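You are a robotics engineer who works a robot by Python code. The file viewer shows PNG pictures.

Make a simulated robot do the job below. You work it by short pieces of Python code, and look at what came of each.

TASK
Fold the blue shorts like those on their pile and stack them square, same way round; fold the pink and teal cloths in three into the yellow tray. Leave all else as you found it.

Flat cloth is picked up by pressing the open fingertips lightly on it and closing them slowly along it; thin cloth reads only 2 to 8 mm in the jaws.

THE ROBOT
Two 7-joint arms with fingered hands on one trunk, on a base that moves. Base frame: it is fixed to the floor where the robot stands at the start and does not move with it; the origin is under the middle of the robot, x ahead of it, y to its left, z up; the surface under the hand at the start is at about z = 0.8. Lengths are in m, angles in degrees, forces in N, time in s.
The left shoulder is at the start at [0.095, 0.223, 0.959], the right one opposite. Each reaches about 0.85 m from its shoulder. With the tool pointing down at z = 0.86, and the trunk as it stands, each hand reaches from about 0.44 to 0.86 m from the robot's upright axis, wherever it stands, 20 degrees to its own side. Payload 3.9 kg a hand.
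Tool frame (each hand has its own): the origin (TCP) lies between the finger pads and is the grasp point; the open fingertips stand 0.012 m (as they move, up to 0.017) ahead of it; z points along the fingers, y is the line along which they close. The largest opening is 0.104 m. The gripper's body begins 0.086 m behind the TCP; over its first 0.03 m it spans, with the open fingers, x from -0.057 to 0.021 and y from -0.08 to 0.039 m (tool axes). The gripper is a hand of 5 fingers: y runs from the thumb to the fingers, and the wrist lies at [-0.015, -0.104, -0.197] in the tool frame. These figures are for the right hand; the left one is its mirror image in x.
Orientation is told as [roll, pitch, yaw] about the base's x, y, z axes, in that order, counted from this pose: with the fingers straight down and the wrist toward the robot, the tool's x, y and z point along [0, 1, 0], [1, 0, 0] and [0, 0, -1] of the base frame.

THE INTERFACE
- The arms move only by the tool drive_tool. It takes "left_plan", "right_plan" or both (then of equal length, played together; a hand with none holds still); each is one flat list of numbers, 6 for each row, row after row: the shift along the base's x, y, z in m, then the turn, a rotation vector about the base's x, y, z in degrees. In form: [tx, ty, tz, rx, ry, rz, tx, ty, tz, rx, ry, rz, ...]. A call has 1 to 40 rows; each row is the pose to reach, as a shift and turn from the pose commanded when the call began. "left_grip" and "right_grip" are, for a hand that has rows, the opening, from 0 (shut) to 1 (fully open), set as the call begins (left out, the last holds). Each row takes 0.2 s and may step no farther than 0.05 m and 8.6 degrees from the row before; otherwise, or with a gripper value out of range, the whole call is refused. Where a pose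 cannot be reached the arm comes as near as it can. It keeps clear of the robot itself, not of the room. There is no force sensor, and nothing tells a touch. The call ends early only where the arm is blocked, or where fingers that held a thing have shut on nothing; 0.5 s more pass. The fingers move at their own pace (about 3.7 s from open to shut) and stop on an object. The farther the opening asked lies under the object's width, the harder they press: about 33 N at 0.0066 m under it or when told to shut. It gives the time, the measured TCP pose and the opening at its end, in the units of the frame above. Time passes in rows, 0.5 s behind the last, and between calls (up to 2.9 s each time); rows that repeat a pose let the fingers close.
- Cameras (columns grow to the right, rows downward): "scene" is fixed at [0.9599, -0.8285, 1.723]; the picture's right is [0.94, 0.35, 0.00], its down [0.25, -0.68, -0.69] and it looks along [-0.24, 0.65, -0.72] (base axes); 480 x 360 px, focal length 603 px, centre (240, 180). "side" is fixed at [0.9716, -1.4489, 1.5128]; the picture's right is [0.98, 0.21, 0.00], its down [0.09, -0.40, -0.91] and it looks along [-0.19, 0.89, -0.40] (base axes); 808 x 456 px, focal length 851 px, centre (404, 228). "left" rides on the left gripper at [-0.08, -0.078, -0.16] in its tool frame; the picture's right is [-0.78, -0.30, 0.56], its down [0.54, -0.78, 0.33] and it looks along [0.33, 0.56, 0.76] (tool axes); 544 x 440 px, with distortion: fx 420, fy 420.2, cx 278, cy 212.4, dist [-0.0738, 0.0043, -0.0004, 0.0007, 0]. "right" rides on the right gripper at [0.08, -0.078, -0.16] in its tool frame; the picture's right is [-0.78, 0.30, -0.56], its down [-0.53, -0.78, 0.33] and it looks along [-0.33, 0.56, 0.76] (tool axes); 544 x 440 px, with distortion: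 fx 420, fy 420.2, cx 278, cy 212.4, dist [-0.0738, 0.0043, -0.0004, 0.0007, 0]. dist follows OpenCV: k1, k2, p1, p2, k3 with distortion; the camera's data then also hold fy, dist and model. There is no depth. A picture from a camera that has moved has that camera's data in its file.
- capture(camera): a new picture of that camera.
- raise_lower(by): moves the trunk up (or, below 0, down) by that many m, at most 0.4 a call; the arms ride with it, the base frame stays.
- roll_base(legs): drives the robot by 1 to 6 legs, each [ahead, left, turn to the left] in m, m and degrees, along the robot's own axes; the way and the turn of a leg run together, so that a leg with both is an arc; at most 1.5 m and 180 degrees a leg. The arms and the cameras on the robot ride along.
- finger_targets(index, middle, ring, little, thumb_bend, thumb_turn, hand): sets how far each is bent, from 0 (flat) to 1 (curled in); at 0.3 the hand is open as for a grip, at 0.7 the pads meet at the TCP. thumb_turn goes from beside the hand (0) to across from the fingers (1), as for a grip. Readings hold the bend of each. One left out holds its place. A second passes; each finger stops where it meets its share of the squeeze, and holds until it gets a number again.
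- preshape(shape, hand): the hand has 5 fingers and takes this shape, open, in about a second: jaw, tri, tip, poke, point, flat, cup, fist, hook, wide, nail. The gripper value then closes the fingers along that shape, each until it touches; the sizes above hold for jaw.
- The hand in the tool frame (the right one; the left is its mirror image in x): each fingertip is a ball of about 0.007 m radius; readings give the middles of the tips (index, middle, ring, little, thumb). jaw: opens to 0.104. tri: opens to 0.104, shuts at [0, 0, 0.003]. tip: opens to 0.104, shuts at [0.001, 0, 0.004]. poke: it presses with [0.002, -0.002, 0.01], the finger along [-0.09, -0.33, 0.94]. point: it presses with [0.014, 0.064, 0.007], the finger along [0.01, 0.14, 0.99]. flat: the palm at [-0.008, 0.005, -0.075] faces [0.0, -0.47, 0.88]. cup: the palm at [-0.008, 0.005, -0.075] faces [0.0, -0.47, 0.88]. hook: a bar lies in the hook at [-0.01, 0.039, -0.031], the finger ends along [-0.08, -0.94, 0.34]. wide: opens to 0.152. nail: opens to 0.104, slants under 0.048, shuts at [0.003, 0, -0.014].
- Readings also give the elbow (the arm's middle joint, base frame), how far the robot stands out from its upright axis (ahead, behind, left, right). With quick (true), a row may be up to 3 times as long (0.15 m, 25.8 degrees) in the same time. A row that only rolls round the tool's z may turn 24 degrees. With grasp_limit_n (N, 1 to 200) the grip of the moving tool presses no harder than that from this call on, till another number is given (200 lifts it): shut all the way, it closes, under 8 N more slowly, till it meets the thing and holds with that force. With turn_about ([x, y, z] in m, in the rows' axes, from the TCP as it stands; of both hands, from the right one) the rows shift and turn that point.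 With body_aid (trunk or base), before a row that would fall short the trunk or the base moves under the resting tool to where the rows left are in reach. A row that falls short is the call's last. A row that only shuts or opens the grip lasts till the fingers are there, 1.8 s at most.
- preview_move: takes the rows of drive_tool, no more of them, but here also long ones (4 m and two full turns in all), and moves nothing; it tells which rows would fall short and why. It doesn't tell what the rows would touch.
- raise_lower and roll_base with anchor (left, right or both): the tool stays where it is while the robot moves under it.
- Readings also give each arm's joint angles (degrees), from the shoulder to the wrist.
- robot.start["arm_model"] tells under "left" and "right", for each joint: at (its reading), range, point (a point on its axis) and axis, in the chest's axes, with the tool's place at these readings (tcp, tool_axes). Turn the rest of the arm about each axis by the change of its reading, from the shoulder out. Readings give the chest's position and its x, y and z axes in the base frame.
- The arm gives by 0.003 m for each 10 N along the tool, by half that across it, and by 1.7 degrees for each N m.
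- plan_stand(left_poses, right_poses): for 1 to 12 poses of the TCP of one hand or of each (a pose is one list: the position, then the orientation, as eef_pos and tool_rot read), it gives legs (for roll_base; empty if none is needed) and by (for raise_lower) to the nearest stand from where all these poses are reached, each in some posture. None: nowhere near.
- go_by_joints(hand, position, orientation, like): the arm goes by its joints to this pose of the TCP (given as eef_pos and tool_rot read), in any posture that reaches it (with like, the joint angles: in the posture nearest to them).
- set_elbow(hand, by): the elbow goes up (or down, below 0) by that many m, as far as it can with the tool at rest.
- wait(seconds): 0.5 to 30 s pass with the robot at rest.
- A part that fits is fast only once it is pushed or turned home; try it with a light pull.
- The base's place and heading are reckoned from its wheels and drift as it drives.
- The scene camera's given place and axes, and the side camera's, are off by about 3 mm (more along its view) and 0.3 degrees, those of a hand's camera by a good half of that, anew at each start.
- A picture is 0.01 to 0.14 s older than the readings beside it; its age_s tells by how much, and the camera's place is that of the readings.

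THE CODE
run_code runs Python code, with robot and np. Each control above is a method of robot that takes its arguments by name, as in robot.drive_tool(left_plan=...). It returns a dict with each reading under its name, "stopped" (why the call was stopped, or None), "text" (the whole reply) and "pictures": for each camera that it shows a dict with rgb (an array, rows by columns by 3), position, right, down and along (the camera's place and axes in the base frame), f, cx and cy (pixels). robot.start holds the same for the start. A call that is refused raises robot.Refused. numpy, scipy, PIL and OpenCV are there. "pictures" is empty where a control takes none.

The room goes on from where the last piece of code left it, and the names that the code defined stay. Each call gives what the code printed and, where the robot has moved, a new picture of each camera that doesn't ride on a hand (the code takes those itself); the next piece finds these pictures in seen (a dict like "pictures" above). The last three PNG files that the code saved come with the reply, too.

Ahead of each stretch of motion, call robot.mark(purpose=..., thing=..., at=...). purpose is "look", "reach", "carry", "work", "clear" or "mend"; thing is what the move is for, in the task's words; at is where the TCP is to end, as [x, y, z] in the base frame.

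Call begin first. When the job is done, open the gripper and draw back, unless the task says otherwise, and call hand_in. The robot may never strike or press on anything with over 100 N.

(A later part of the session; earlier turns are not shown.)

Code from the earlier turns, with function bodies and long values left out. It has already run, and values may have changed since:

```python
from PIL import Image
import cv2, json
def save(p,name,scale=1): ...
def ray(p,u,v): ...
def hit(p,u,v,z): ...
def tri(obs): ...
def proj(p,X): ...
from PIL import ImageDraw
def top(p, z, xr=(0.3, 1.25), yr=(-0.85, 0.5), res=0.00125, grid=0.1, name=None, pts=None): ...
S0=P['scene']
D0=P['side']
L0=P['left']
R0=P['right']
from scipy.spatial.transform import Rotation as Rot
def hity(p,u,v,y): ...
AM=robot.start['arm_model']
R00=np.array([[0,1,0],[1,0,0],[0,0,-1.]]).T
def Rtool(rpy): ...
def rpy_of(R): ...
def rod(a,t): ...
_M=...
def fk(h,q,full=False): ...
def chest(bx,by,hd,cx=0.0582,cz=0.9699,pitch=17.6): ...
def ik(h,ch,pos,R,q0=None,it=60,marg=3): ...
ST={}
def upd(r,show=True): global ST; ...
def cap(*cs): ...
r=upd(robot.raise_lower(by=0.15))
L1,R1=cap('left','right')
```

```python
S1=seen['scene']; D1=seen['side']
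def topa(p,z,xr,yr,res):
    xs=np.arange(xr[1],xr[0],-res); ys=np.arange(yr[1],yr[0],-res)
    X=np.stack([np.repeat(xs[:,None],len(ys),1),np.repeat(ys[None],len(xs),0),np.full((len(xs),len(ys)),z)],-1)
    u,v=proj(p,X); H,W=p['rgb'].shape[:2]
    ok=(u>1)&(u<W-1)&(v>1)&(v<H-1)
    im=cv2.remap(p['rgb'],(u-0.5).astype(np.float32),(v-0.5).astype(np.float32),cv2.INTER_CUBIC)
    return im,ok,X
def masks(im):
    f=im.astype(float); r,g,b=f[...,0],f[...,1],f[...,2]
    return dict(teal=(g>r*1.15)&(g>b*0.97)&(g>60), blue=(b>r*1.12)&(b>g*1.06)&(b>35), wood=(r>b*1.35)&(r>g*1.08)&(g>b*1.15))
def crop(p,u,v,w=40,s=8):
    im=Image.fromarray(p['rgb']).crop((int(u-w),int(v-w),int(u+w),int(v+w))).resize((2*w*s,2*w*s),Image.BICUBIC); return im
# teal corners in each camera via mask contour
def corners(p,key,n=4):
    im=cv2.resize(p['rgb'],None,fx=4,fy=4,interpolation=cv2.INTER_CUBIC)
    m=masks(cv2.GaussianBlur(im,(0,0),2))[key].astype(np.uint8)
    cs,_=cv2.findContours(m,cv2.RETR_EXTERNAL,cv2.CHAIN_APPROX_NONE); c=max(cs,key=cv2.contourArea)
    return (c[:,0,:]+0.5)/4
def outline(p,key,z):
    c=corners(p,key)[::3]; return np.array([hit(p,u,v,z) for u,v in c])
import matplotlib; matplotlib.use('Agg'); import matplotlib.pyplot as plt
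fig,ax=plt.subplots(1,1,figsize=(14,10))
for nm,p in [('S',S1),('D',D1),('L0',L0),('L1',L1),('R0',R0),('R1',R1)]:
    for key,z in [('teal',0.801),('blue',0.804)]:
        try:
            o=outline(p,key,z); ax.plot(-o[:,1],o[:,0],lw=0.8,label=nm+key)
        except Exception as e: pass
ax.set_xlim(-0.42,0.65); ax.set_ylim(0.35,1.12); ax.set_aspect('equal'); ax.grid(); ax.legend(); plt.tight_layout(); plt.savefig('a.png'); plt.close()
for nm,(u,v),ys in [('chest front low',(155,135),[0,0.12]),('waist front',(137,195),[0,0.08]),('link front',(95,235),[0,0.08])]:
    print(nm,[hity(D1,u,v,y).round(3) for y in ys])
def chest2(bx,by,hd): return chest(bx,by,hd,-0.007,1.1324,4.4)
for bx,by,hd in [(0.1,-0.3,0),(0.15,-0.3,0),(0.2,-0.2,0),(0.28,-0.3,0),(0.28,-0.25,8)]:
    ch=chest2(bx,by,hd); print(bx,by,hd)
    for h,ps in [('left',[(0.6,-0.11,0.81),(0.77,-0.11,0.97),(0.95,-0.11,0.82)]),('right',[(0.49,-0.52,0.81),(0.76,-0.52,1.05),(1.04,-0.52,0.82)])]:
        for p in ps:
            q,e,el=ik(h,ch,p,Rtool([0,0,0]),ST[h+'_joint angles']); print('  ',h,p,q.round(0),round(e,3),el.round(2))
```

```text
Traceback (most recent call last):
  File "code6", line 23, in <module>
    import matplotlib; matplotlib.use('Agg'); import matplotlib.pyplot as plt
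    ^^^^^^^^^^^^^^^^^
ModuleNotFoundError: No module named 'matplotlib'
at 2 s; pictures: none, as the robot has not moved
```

```python
COL=[(255,0,0),(0,150,0),(0,0,255),(200,0,200),(0,170,170),(230,140,0),(0,0,0),(120,120,120)]
def plot(curves,xr,yr,res,name,grid=0.05):
    W=int((yr[1]-yr[0])/res); H=int((xr[1]-xr[0])/res)
    I=Image.new('RGB',(W,H),'white'); D=ImageDraw.Draw(I)
    for x in np.arange(np.ceil(xr[0]/grid)*grid,xr[1],grid):
        r=(xr[1]-x)/res; D.line([(0,r),(W,r)],fill=(220,220,220)); D.text((2,r-11),'%.2f'%x,fill=0)
    for y in np.arange(np.ceil(yr[0]/grid)*grid,yr[1],grid):
        c=(yr[1]-y)/res; D.line([(c,0),(c,H)],fill=(220,220,220)); D.text((c+2,2),'%.2f'%y,fill=0)
    for i,(nm,cl) in enumerate(curves):
        D.text((40,20+12*i),nm,fill=COL[i%8])
        for o in cl: D.line([((yr[1]-q[1])/res,(xr[1]-q[0])/res) for q in o],fill=COL[i%8])
    I.save(name)
cv=[]
for nm,p in [('S',S1),('D',D1),('L0',L0),('L1',L1),('R0',R0),('R1',R1)]:
    cl=[]
    for key,z in [('teal',0.801),('blue',0.804)]:
        try: cl.append(outline(p,key,z))
        except Exception as e: pass
    cv.append((nm,cl))
plot(cv,(0.35,1.12),(-0.65,0.42),0.0008,'a.png')
for nm,(u,v),ys in [('chest front low',(155,135),[0,0.12]),('waist front',(137,195),[0,0.08]),('link front',(95,235),[0,0.08])]:
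    print(nm,[hity(D1,u,v,y).round(3) for y in ys])
def chest2(bx,by,hd): return chest(bx,by,hd,-0.007,1.1324,4.4)
for bx,by,hd in [(0.1,-0.3,0),(0.15,-0.3,0),(0.2,-0.2,0),(0.28,-0.3,0),(0.28,-0.25,8)]:
    ch=chest2(bx,by,hd); print(bx,by,hd)
    for h,ps in [('left',[(0.6,-0.11,0.81),(0.77,-0.11,0.97),(0.95,-0.11,0.82)]),('right',[(0.49,-0.52,0.81),(0.76,-0.52,1.05),(1.04,-0.52,0.82)])]:
        for p in ps:
            q,e,el=ik(h,ch,p,Rtool([0,0,0]),ST[h+'_joint angles']); print('  ',h,p,q.round(0),round(e,3),el.round(2))
```

```text
chest front low [array([0.16 , 0.   , 1.008]), array([0.093, 0.12 , 0.966])]
waist front [array([0.104, 0.   , 0.877]), array([0.056, 0.08 , 0.842])]
link front [array([-0.006,  0.   ,  0.778]), array([-0.06 ,  0.08 ,  0.738])]
0.1 -0.3 0
   left (0.6, -0.11, 0.81) [ 52.  46. -60. 112.  32. -77.  58.] 0.0 [0.32 0.15 0.98]
   left (0.77, -0.11, 0.97) [ 80.  27. -56.  71.  47. -80.  34.] 0.0 [0.42 0.06 1.07]
   left (0.95, -0.11, 0.82) [ 79.   7. -81.  20.  64. -37.  21.] 0.091 [ 0.45 -0.1   1.05]
   right (0.49, -0.52, 0.81) [  63.   65.  -83.  134. -151.   73. -102.] 0.0 [ 0.27 -0.81  1.05]
   right (0.76, -0.52, 1.05) [  96.   33.  -70.   70. -117.   80. -146.] 0.0 [ 0.41 -0.69  1.14]
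   right (1.04, -0.52, 0.82) [  83.    9. -109.   17.  -94.   21. -154.] 0.154 [ 0.45 -0.53  1.05]
0.15 -0.3 0
   left (0.6, -0.11, 0.81) [ 49.  51. -61. 123.  30. -80.  64.] 0.0 [0.34 0.16 0.98]
   left (0.77, -0.11, 0.97) [ 77.  34. -56.  86.  47. -85.  41.] 0.0 [0.45 0.09 1.06]
   left (0.95, -0.11, 0.82) [ 80.   7. -76.  20.  61. -42.  18.] 0.042 [ 0.5  -0.09  1.07]
   right (0.49, -0.52, 0.81) [  66.   68.  -92.  141. -155.   74.  -97.] 0.008 [ 0.3  -0.82  1.06]
   right (0.76, -0.52, 1.05) [  95.   40.  -69.   86. -117.   84. -138.] 0.0 [ 0.44 -0.72  1.14]
   right (1.04, -0.52, 0.82) [  83.    9. -105.   18.  -92.   25. -154.] 0.11 [ 0.5  -0.52  1.06]
0.2 -0.2 0
   left (0.6, -0.11, 0.81) [ 53.  36. -72. 128.  22. -96.  77.] 0.0 [0.44 0.2  0.95]
   left (0.77, -0.11, 0.97) [ 78.  25. -61.  96.  44. -94.  56.] 0.0 [0.52 0.15 1.05]
   left (0.95, -0.11, 0.82) [ 81.  -7. -61.  10.  45. -46.  21.] 0.013 [ 0.55 -0.05  1.08]
   right (0.49, -0.52, 0.81) [  68.   96. -100.  141. -153.   46. -109.] 0.018 [ 0.21 -0.75  1.13]
   right (0.76, -0.52, 1.05) [  92.   57.  -66.   95. -111.   82. -145.] 0.0 [ 0.42 -0.69  1.13]
   right (1.04, -0.52, 0.82) [  85.   17. -106.   21.  -93.   29. -160.] 0.076 [ 0.55 -0.45  1.07]
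0.28 -0.3 0
   left (0.6, -0.11, 0.81) [ 43.  58. -67. 141.  24. -87.  75.] 0.023 [0.43 0.19 0.99]
   left (0.77, -0.11, 0.97) [ 70.  46. -53. 118.  51. -96.  56.] 0.0 [0.53 0.15 1.04]
   left (0.95, -0.11, 0.82) [ 67.  26. -60.  67.  40. -64.  37.] 0.0 [0.58 0.05 1.  ]
   right (0.49, -0.52, 0.81) [  87.   88. -131.  141. -161.   38. -100.] 0.094 [ 0.33 -0.85  1.11]
   right (0.76, -0.52, 1.05) [  94.   54.  -66.  117. -112.   92. -123.] 0.0 [ 0.52 -0.78  1.14]
   right (1.04, -0.52, 0.82) [  85.    8.  -98.   15.  -90.   41. -169.] 0.004 [ 0.63 -0.55  1.07]
0.28 -0.25 8
   left (0.6, -0.11, 0.81) [ 48.  40. -74. 139.  18. -96.  75.] 0.0 [0.44 0.2  0.94]
   left (0.77, -0.11, 0.97) [ 76.  28. -60. 110.  47. -97.  58.] 0.0 [0.54 0.15 1.04]
   left (0.95, -0.11, 0.82) [ 72.   8. -65.  53.  39. -62.  36.] 0.0 [0.58 0.05 1.01]
   right (0.49, -0.52, 0.81) [  91.  131. -142.  141. -161.   16. -130.] 0.079 [ 0.17 -0.75  1.12]
   right (0.76, -0.52, 1.05) [  91.   75.  -62.  122. -108.   89. -128.] 0.0 [ 0.49 -0.76  1.13]
   right (1.04, -0.52, 0.82) [  78.   32.  -72.   38. -116.   48. -163.] 0.0 [ 0.64 -0.58  1.05]
at 2 s; pictures: a.png
```

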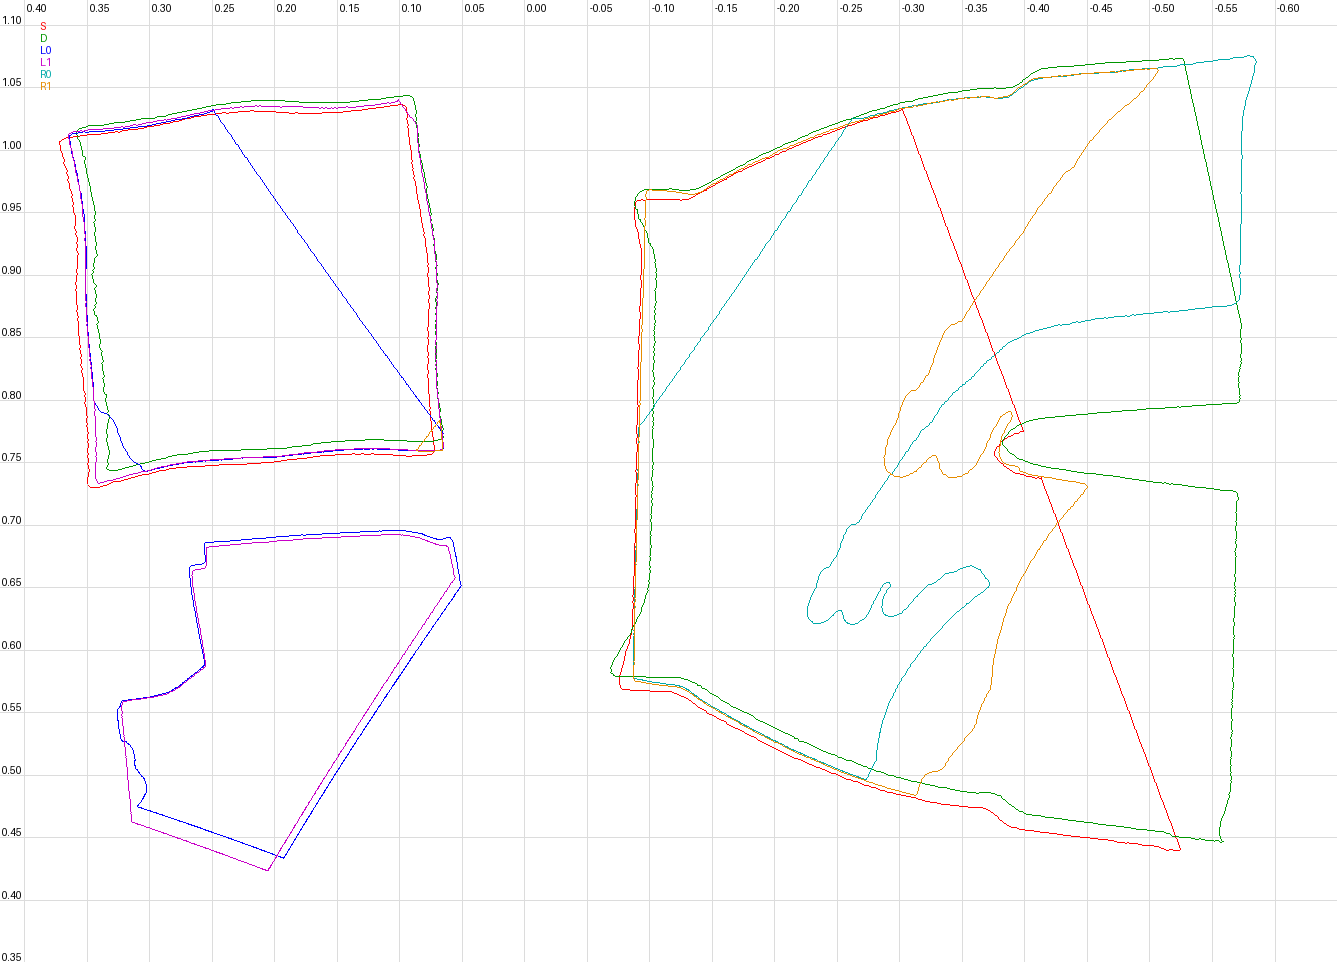

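```python
from scipy.interpolate import CubicSpline, PchipInterpolator
from scipy.spatial.transform import Slerp, RotationSpline
CMD={}
def sync():
    for h in ['left','right']: CMD[h]=(np.array(ST[h+'_eef_pos'],float),Rtool(ST[h+'_tool_rot']))
def rows_of(h,poses):
    p0,R0_=CMD[h]; out=[]
    for p,R in poses: out+=list(np.array(p)-p0)+list(np.degrees(Rot.from_matrix(R@R0_.T).as_rotvec()))
    return [float(x) for x in out]
def path(h,wps,n,ease=True,ts=None):
    # wps: list of (pos, rpy or R); smooth curve from the commanded pose
    Ps=[CMD[h][0]]+[np.array(w[0],float) for w in wps]
    Rs=[CMD[h][1]]+[(Rtool(w[1]) if np.ndim(w[1])==1 else w[1]) for w in wps]
    Ps=np.array(Ps); RR=Rot.from_matrix(np.array(Rs))
    if ts is None:
        d=np.maximum(np.linalg.norm(np.diff(Ps,axis=0),axis=1),np.degrees((RR[1:]*RR[:-1].inv()).magnitude())*0.005)+1e-5
        t=np.r_[0,np.cumsum(d)]/d.sum()
    else: t=np.r_[0,ts]
    s=np.arange(1,n+1)/n
    if ease: s=0.45*s+0.55*(s*s*(3-2*s))
    s=np.clip(s,0,t[-1])
    return list(zip(PchipInterpolator(t,Ps)(s),Slerp(t,RR)(s).as_matrix()))
def steps(h,poses):
    ps=[CMD[h]]+list(poses)
    return round(max(np.linalg.norm(b[0]-a[0]) for a,b in zip(ps,ps[1:])),4), round(max(np.degrees(Rot.from_matrix(b[1]@a[1].T).magnitude()) for a,b in zip(ps,ps[1:])),1)
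def go(left=None,right=None,lg=None,rg=None,preview=False,show=True,**kw):
    a={}
    if left is not None: a['left_plan']=rows_of('left',left)
    if right is not None: a['right_plan']=rows_of('right',right)
    if preview:
        print({h:steps(h,x) for h,x in [('left',left),('right',right)] if x is not None})
        r=robot.preview_move(**a); print(r['text']); return r
    if lg is not None: a['left_grip']=lg
    if rg is not None: a['right_grip']=rg
    r=robot.drive_tool(**a,**kw); upd(r,show)
    if r['stopped']: print(r['text']); sync()
    else:
        if left is not None: CMD['left']=(np.array(left[-1][0]),left[-1][1])
        if right is not None: CMD['right']=(np.array(right[-1][0]),right[-1][1])
    return r
def roll_to(x,y,hd,**kw):
    bx,by,bh=ST['robot x, y, heading']
    d=rod([0,0,1],-np.radians(bh))@np.array([x-bx,y-by,0])
    assert abs(hd-bh)<1.5
    r=robot.roll_base(legs=[[float(d[0]),float(d[1]),0.0]],**kw); upd(r); sync(); return r
def tips():
    for h in ['left','right']: print(h,np.array(ST[h+'_fingertips'])[[0,1,2,4]].round(4).tolist(),ST[h+'_bend'])
r=roll_to(0.10,-0.30,0)
L2,R2=cap('left','right')
save(R2,'r.png',1.5); top(R2,0.802,xr=(0.35,1.4),yr=(-1.55,-0.25),name='a.png')
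```

```text
t 5.1 stopped None
  left [0.6295, -0.0539, 1.1028] [-0.1, 0.2, 0.0] op 0.1036 q [87.0, 44.7, -46.6, 101.3, 61.9, -103.2, 41.6] el [0.373, 0.145, 1.113]
  right [0.584, -0.4925, 1.0658] [0.0, -0.1, 0.1] op 0.1036 q [96.1, 49.5, -66.0, 115.2, -111.9, 95.5, -120.3] el [0.356, -0.758, 1.145]
  base [0.1006, -0.2988, 0.1] chest [0.0921, -0.2987, 1.1325] pitch 4.4 trunk [-0.248, 0.144] out [0.61, 0.39, 0.52, 0.54]
at 5 s; pictures: scene, side, r.png, a.png
```

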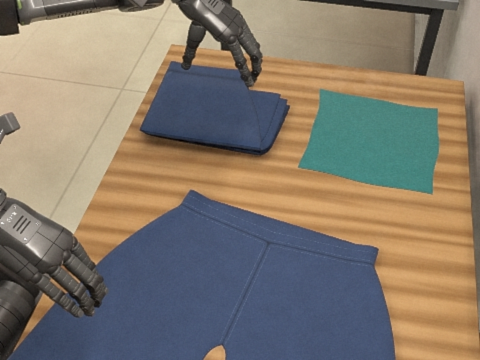

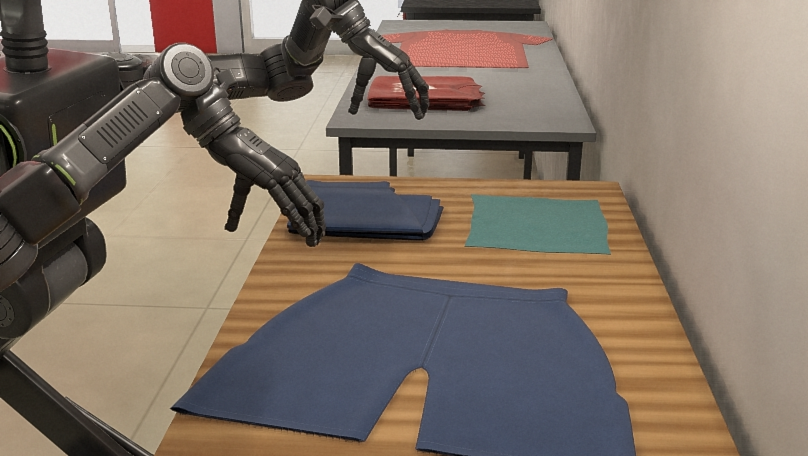

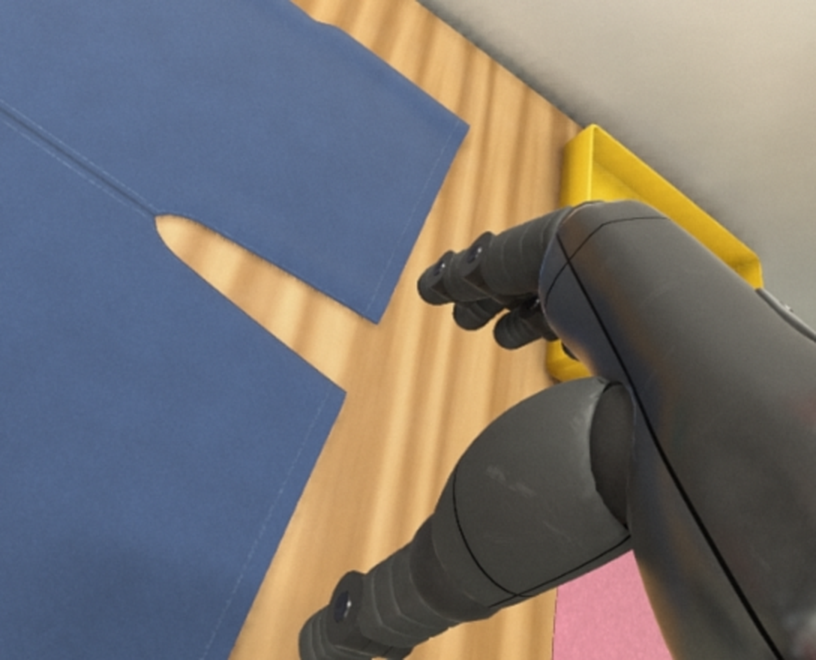

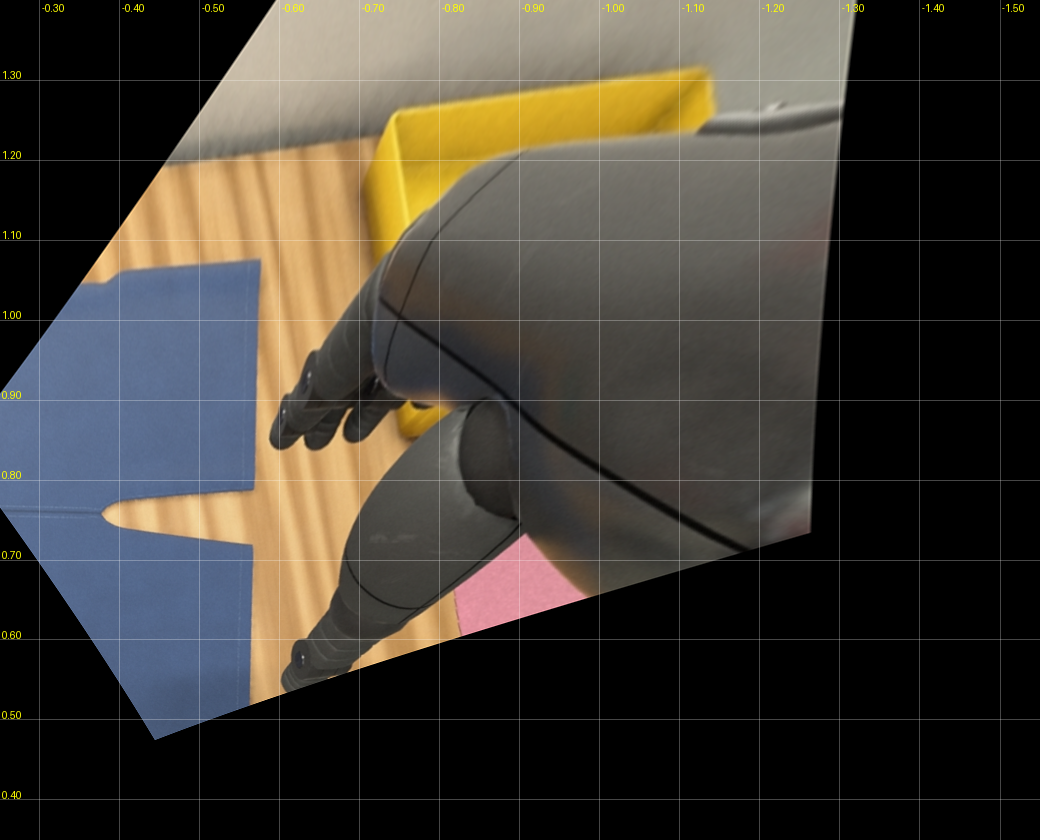

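```python
robot.mark(purpose='reach',thing='blue shorts',at=[0.494,-0.53,0.818])
n=10
lp=path('left',[([0.614,-0.112,0.92],[0,0,0]),([0.612,-0.117,0.832],[0,0,0])],n)
rp=path('right',[([0.505,-0.526,0.92],[0,0,0]),([0.494,-0.53,0.832],[0,0,0])],n)
go(lp,rp,preview=True)
r=go(lp,rp,lg=0.58,rg=0.58); tips()
L3,R3=cap('left','right'); save(L3,'l.png',1.5); save(R3,'r.png',1.5)
```

```text
{'left': (np.float64(0.0353), np.float64(0.0)), 'right': (np.float64(0.0322), np.float64(0.0))}
every row is in reach
left fingertips at the last pose, as now bent (base frame): [[0.669, -0.122, 0.83], [0.67, -0.105, 0.829], [0.671, -0.088, 0.833], [0.668, -0.073, 0.852], [0.552, -0.116, 0.831]]
right fingertips at the last pose, as now bent (base frame): [[0.551, -0.523, 0.83], [0.552, -0.54, 0.829], [0.552, -0.557, 0.833], [0.55, -0.572, 0.852], [0.434, -0.529, 0.831]]
t 8.4 stopped None
  left [0.6112, -0.1164, 0.8333] [-0.1, 0.1, 0.0] op 0.0616 q [56.2, 44.3, -59.9, 111.1, 34.8, -79.8, 57.4] el [0.33, 0.141, 0.985]
  right [0.4924, -0.5291, 0.8337] [0.0, -0.2, 0.1] op 0.0598 q [64.0, 67.4, -79.6, 135.7, -146.4, 73.5, -105.5] el [0.256, -0.816, 1.06]
  base [0.1007, -0.2989, 0.1] chest [0.091, -0.2985, 1.1323] pitch 4.4 trunk [-0.248, 0.144] out [0.58, 0.4, 0.52, 0.58]
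left [[-0.0065, 0.0361, 0.0039], [0.0118, 0.0382, 0.0046], [0.0265, 0.0379, 0.0008], [-0.0004, -0.0382, 0.0033]] [0.46, 0.46, 0.47, 0.47, 0.47, 1.0]
right [[0.0059, 0.0374, 0.0037], [-0.0115, 0.0375, 0.0027], [-0.027, 0.0388, -0.0005], [0.0004, -0.0385, 0.0025]] [0.47, 0.47, 0.47, 0.47, 0.48, 1.0]
at 8 s; pictures: scene, side, l.png, r.png
```

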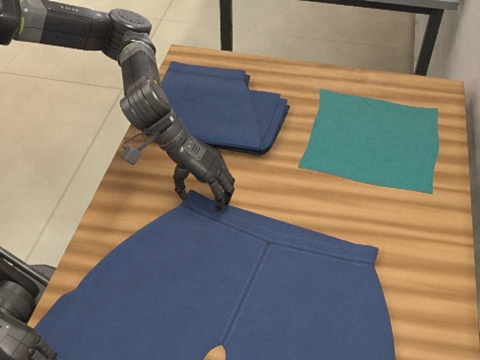

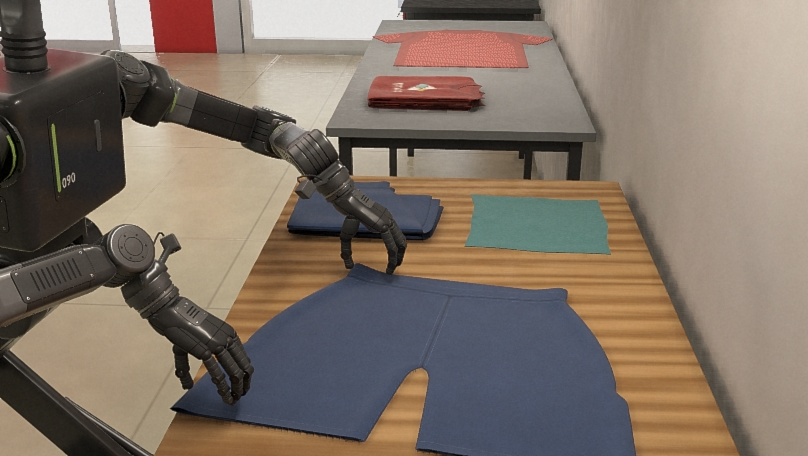

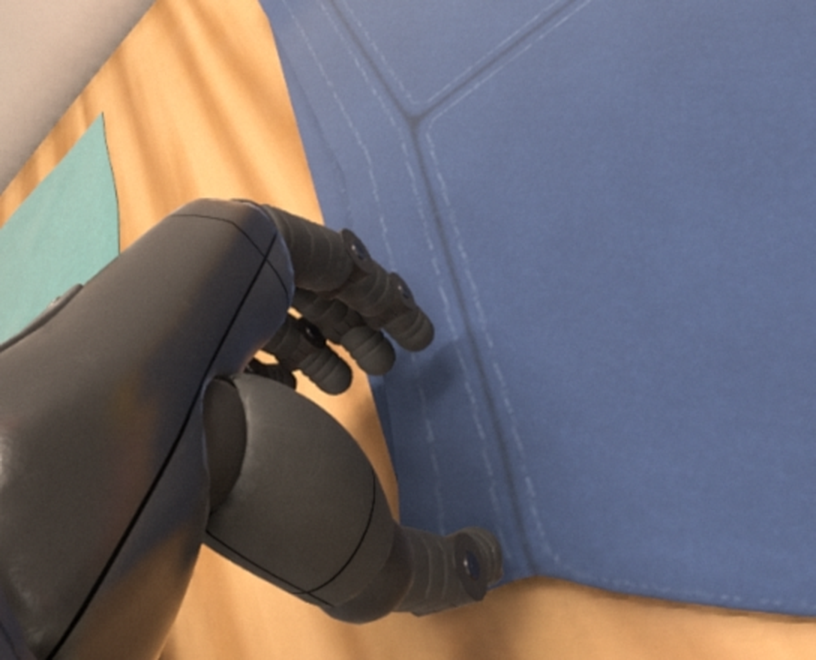

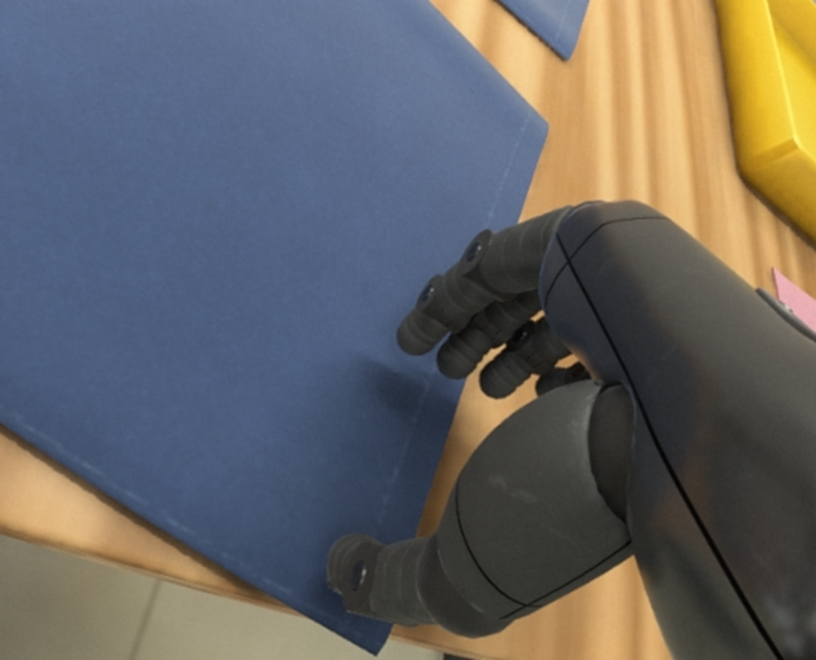

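```python
def tipsW(h,st=None):
    st=st or ST
    return np.array(st[h+'_eef_pos'])+np.array(st[h+'_fingertips'])@Rtool(st[h+'_tool_rot']).T
a=top(L3,0.807,xr=(0.52,0.82),yr=(-0.26,0.0),res=0.0005,grid=0.02,pts=tipsW('left'))
b=top(R3,0.807,xr=(0.40,0.70),yr=(-0.64,-0.38),res=0.0005,grid=0.02,pts=tipsW('right'))
def hcat(ims,name):
    W=sum(i.width for i in ims); H=max(i.height for i in ims); I=Image.new('RGB',(W,H)); x=0
    for i in ims: I.paste(i,(x,0)); x+=i.width
    I.save(name)
hcat([a,b],'a.png')
print(tri([(R0,156/1.5,202/1.5),(R1,101/1.5,313/1.5),(S0,478/2.5,474/2.5)]))
print(tri([(R3,549/1.5,126/1.5),(R2,346/1.5,392/1.5)]))
print(tri([(R3,377/1.5,656/1.5),(D0,171,408)]))
print(tri([(L3,415/1.5,121/1.5),(R0,396/1.5,68/1.5),(R1,303/1.5,180/1.5)]))
print(tri([(L3,103/1.5,112/1.5),(L1,553/1.5,-5/1.5)]))
```

```text
(array([ 0.5711, -0.0858,  0.8159]), [0.0023, 0.0018, 0.004])
(array([ 0.7187, -0.565 ,  0.8032]), [0.0011, 0.0011])
(array([ 0.441 , -0.5589,  0.8037]), [0.0044, 0.0044])
(array([ 0.759 , -0.1513,  0.8115]), [0.0026, 0.0004, 0.0022])
(array([1.032 , 0.0879, 0.803 ]), [0.0009, 0.0009])
at 8 s; pictures: a.png
```

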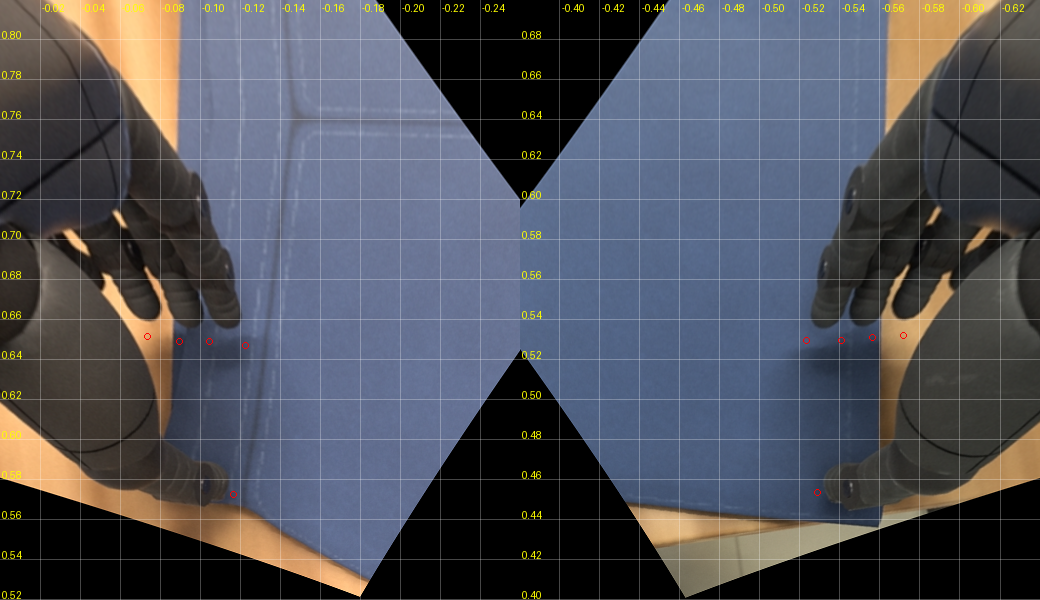

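```python
Z=[0,0,0]
n=4
r=go(path('left',[([0.614,-0.117,0.8105],Z)],n),path('right',[([0.495,-0.53,0.8105],Z)],n)); tips()
L4,R4=cap('left','right'); save(L4,'l.png',1.5); save(R4,'r.png',1.5)
```

```text
t 9.8 stopped None
  left [0.6126, -0.1165, 0.814] [-0.2, -0.2, 0.0] op 0.0612 q [55.1, 44.3, -61.8, 109.6, 32.9, -76.8, 58.4] el [0.327, 0.141, 0.9809]
  right [0.4932, -0.5294, 0.8135] [0.0, -0.3, 0.1] op 0.0602 q [61.5, 66.7, -80.9, 133.9, -150.1, 71.5, -104.5] el [0.256, -0.814, 1.052]
  base [0.1007, -0.2989, 0.1] chest [0.0903, -0.2986, 1.1318] pitch 4.4 trunk [-0.248, 0.144] out [0.58, 0.4, 0.52, 0.58]
left [[-0.0065, 0.0361, 0.0039], [0.0114, 0.037, 0.0034], [0.0265, 0.0379, 0.0008], [-0.0004, -0.0382, 0.0033]] [0.47, 0.47, 0.47, 0.47, 0.46, 1.0]
right [[0.0059, 0.0374, 0.0037], [-0.0113, 0.0381, 0.0026], [-0.027, 0.0388, -0.0005], [0.0004, -0.0385, 0.0025]] [0.47, 0.47, 0.47, 0.47, 0.48, 1.0]
at 10 s; pictures: scene, side, l.png, r.png
```

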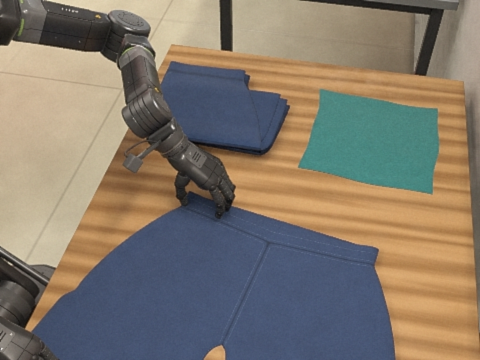

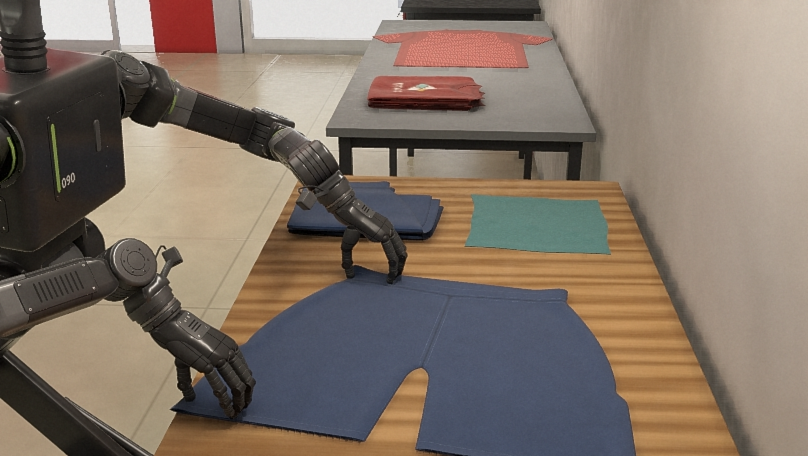

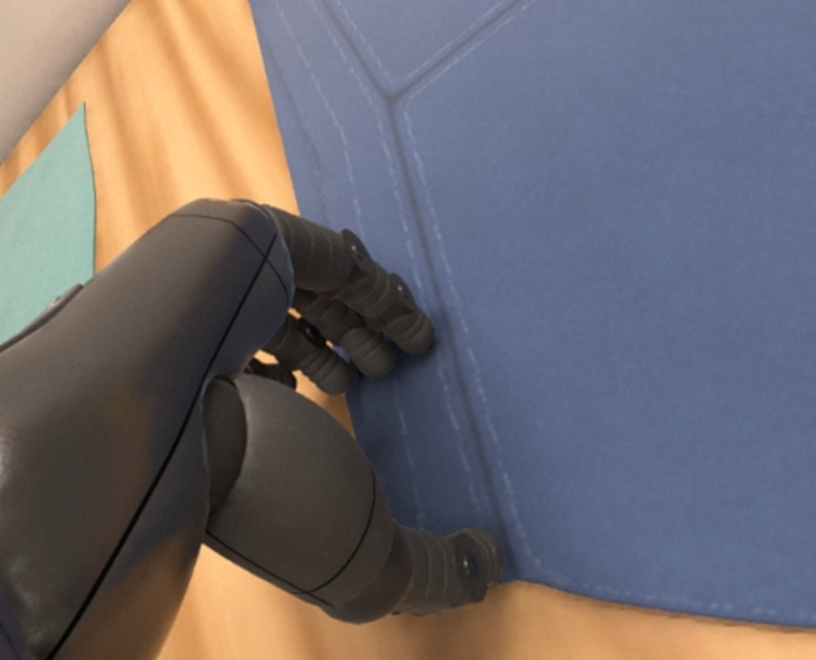

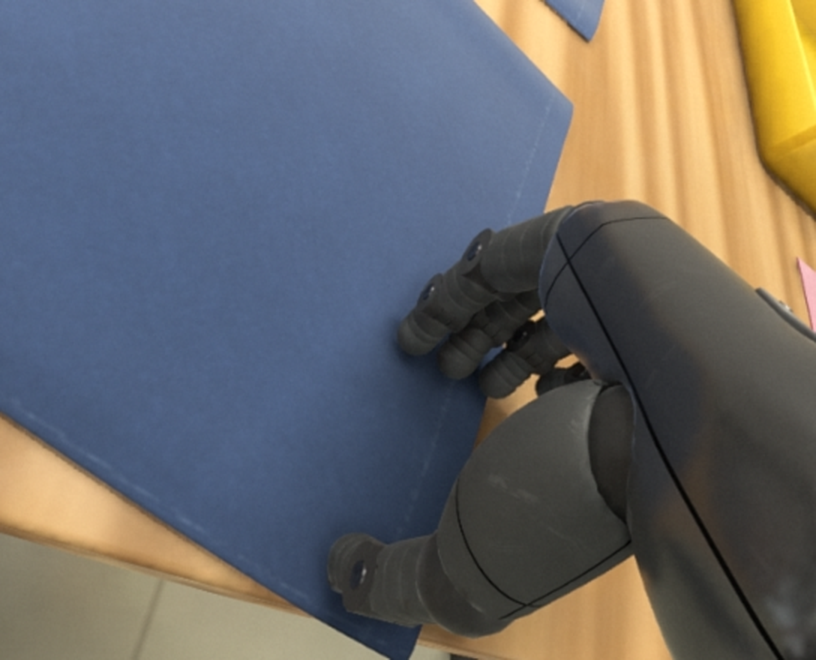

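```python
def lin(h,d,n,hold=0):
    p,R=CMD[h]; o=[(p+np.array(d)*(i+1)/n,R) for i in range(n)]
    return o+[o[-1]]*hold
r=go(lin('left',[0.026,0,0],11,2),lin('right',[0.026,0,0],11,2),lg=0,rg=0); tips()
L5,R5=cap('left','right'); save(L5,'l.png',1.5); save(R5,'r.png',1.5)
def zoom(p,box,s,name=None):
    im=Image.fromarray(p['rgb']).crop(box); im=im.resize((im.width*s,im.height*s),Image.LANCZOS)
    if name: im.save(name)
    return im
D=cap('side'); zoom(D,(140,220,460,456),4,'c.png')
```

```text
t 12.9 stopped None
  left [0.6389, -0.1174, 0.815] [-0.3, -0.1, 0.0] op 0.0 q [56.9, 41.5, -61.5, 103.4, 34.1, -75.0, 55.3] el [0.339, 0.129, 0.982]
  right [0.5193, -0.5287, 0.8145] [0.1, -0.3, 0.2] op 0.0 q [64.1, 64.2, -81.5, 128.9, -147.7, 69.8, -106.7] el [0.27, -0.807, 1.053]
  base [0.1007, -0.2989, 0.1] chest [0.0899, -0.2987, 1.1332] pitch 4.3 trunk [-0.248, 0.144] out [0.59, 0.4, 0.5, 0.58]
left [[-0.0061, 0.0032, 0.0041], [0.012, 0.0038, 0.0041], [0.0271, 0.0, 0.0012], [0.0001, -0.0127, 0.004]] [0.7, 0.71, 0.71, 0.72, 0.68, 1.0]
right [[0.0072, 0.0031, 0.0038], [-0.0105, 0.0027, 0.0037], [-0.0281, 0.0, -0.0006], [0.0001, -0.0107, 0.0028]] [0.7, 0.71, 0.72, 0.72, 0.69, 1.0]
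at 13 s; pictures: scene, side, l.png, r.png, c.png
```

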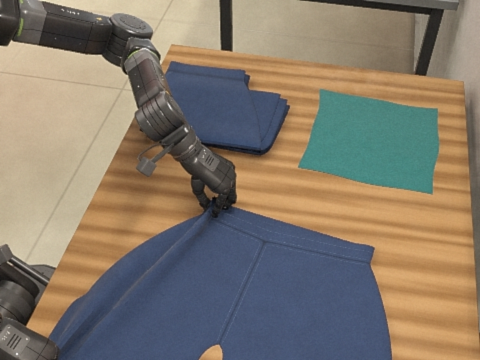

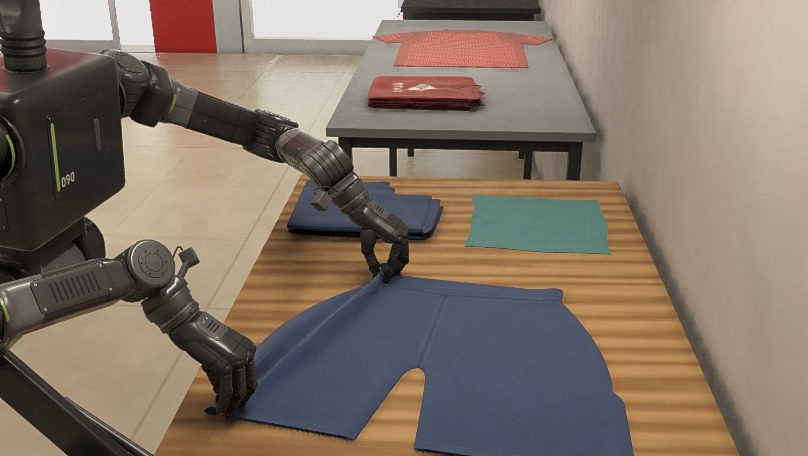

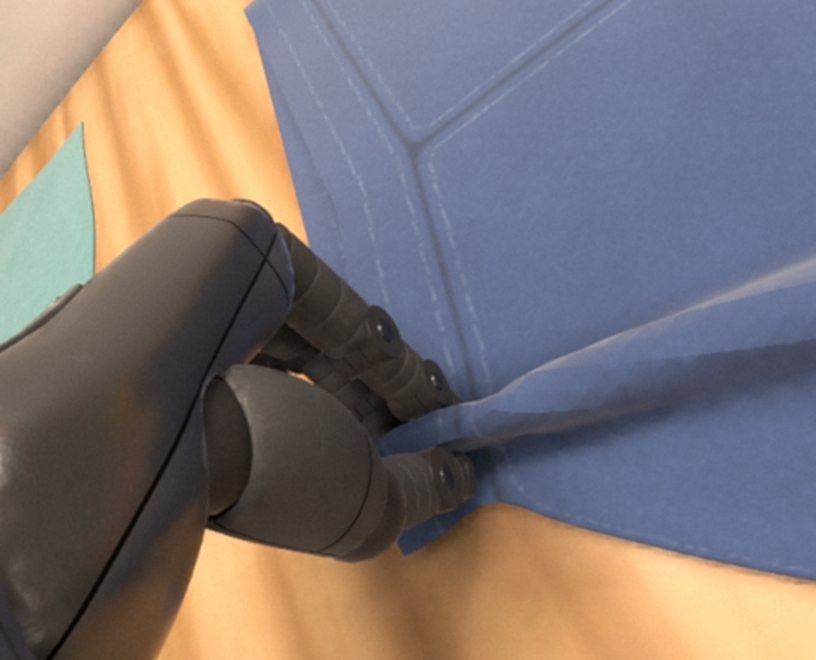

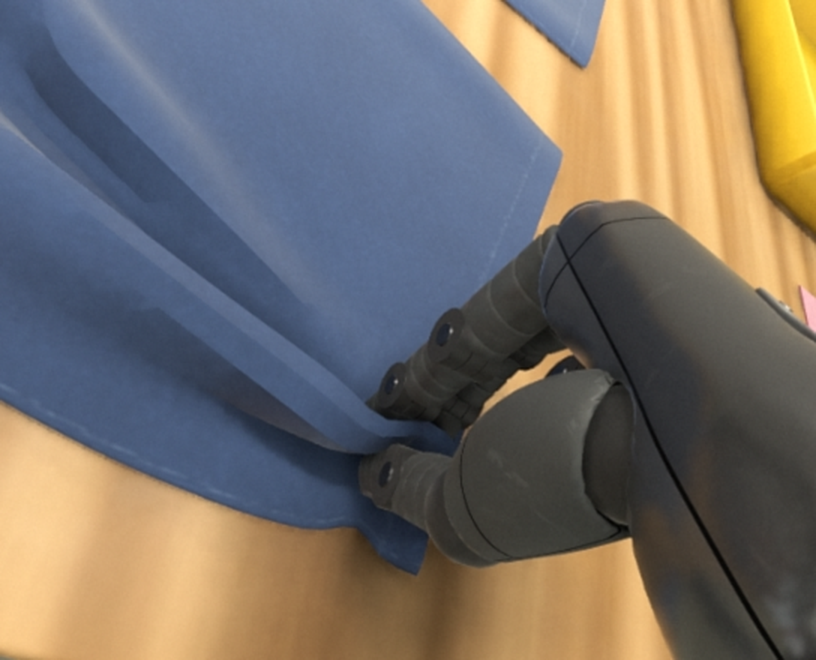

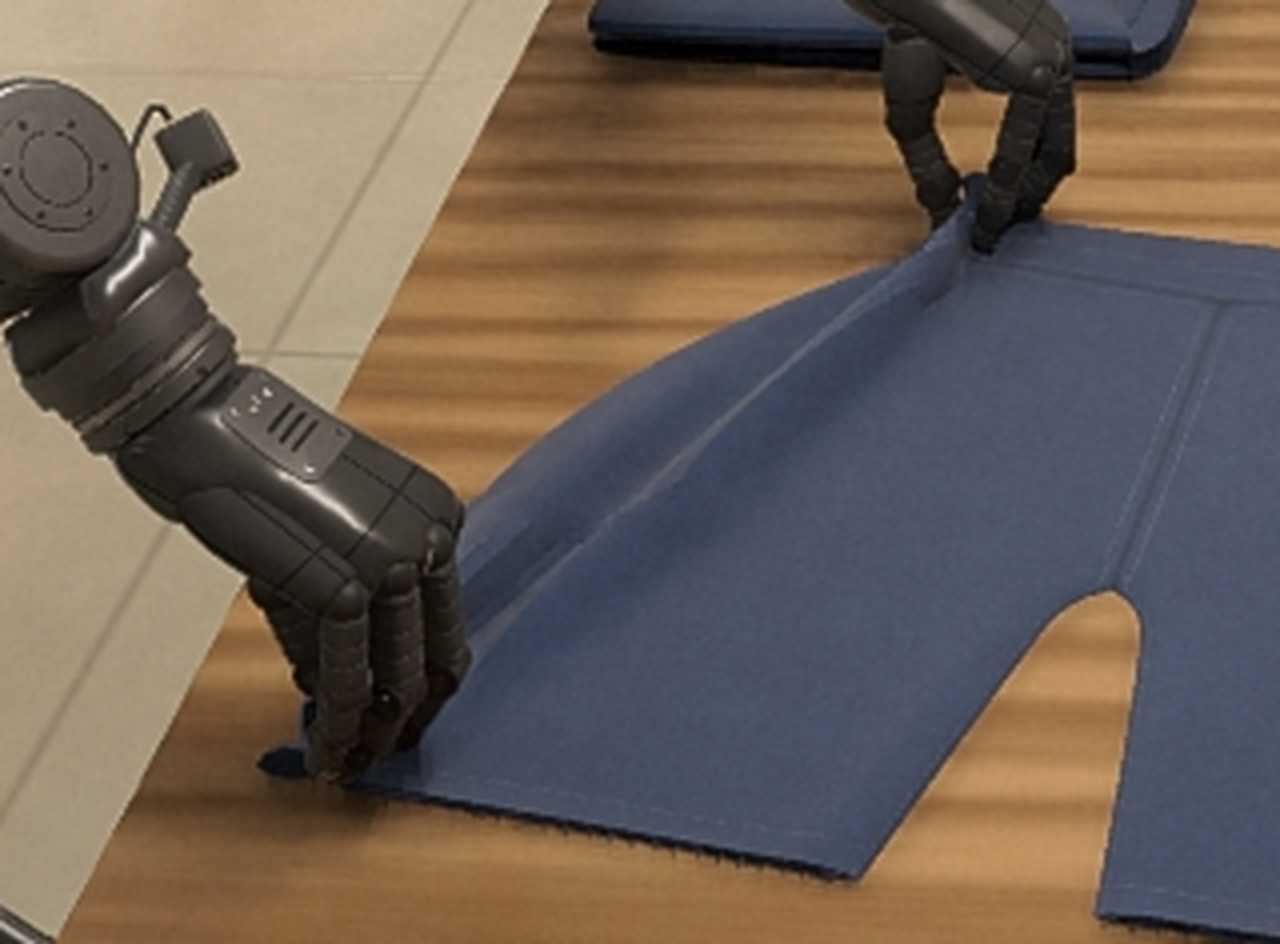

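```python
robot.mark(purpose='work',thing='blue shorts',at=[0.97,-0.53,0.83])
def arc(xc,L,H,th0,th1,n,y0,y1,z0=0.812,R=None,ease=True):
    s=np.arange(1,n+1)/n
    if ease: s=0.45*s+0.55*(s*s*(3-2*s))
    th=np.radians(th0+(th1-th0)*s)
    return [(np.array([xc-L*np.cos(t),y0+(y1-y0)*u,z0+H*np.sin(t)]),Rtool(Z) if R is None else R) for t,u in zip(th,s)]
n=12
lp=arc(0.755,0.115,0.098,0,88,n,-0.117,-0.12); rp=arc(0.75,0.229,0.19,0,68,n,-0.53,-0.53)
r=go(lp,rp); tips()
L6,R6=cap('left','right'); save(L6,'l.png',1.5); save(R6,'r.png',1.5)
D=cap('side'); zoom(D,(200,150,660,456),3,'c.png')
```

```text
t 16.3 stopped None
  left [0.7501, -0.1198, 0.9112] [0.0, -0.1, 0.0] op 0.0 q [73.6, 29.6, -58.5, 78.2, 43.6, -76.7, 40.0] el [0.408, 0.072, 1.036]
  right [0.6635, -0.5296, 0.9902] [0.0, -0.2, 0.1] op 0.0 q [88.1, 49.7, -70.9, 101.4, -119.7, 80.4, -130.6] el [0.356, -0.758, 1.112]
  base [0.1007, -0.2989, 0.1] chest [0.0924, -0.2986, 1.1324] pitch 4.4 trunk [-0.248, 0.144] out [0.7, 0.39, 0.45, 0.54]
left [[-0.0059, 0.0047, 0.005], [0.014, 0.0033, 0.0039], [0.0271, 0.0, 0.0012], [0.0005, -0.0117, 0.0036]] [0.69, 0.71, 0.72, 0.72, 0.68, 1.0]
right [[0.0072, 0.0031, 0.0038], [-0.0101, 0.0015, 0.004], [-0.0281, 0.0, -0.0006], [0.0008, -0.0102, 0.0027]] [0.69, 0.71, 0.72, 0.72, 0.69, 1.0]
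at 17 s; pictures: scene, side, l.png, r.png, c.png
```

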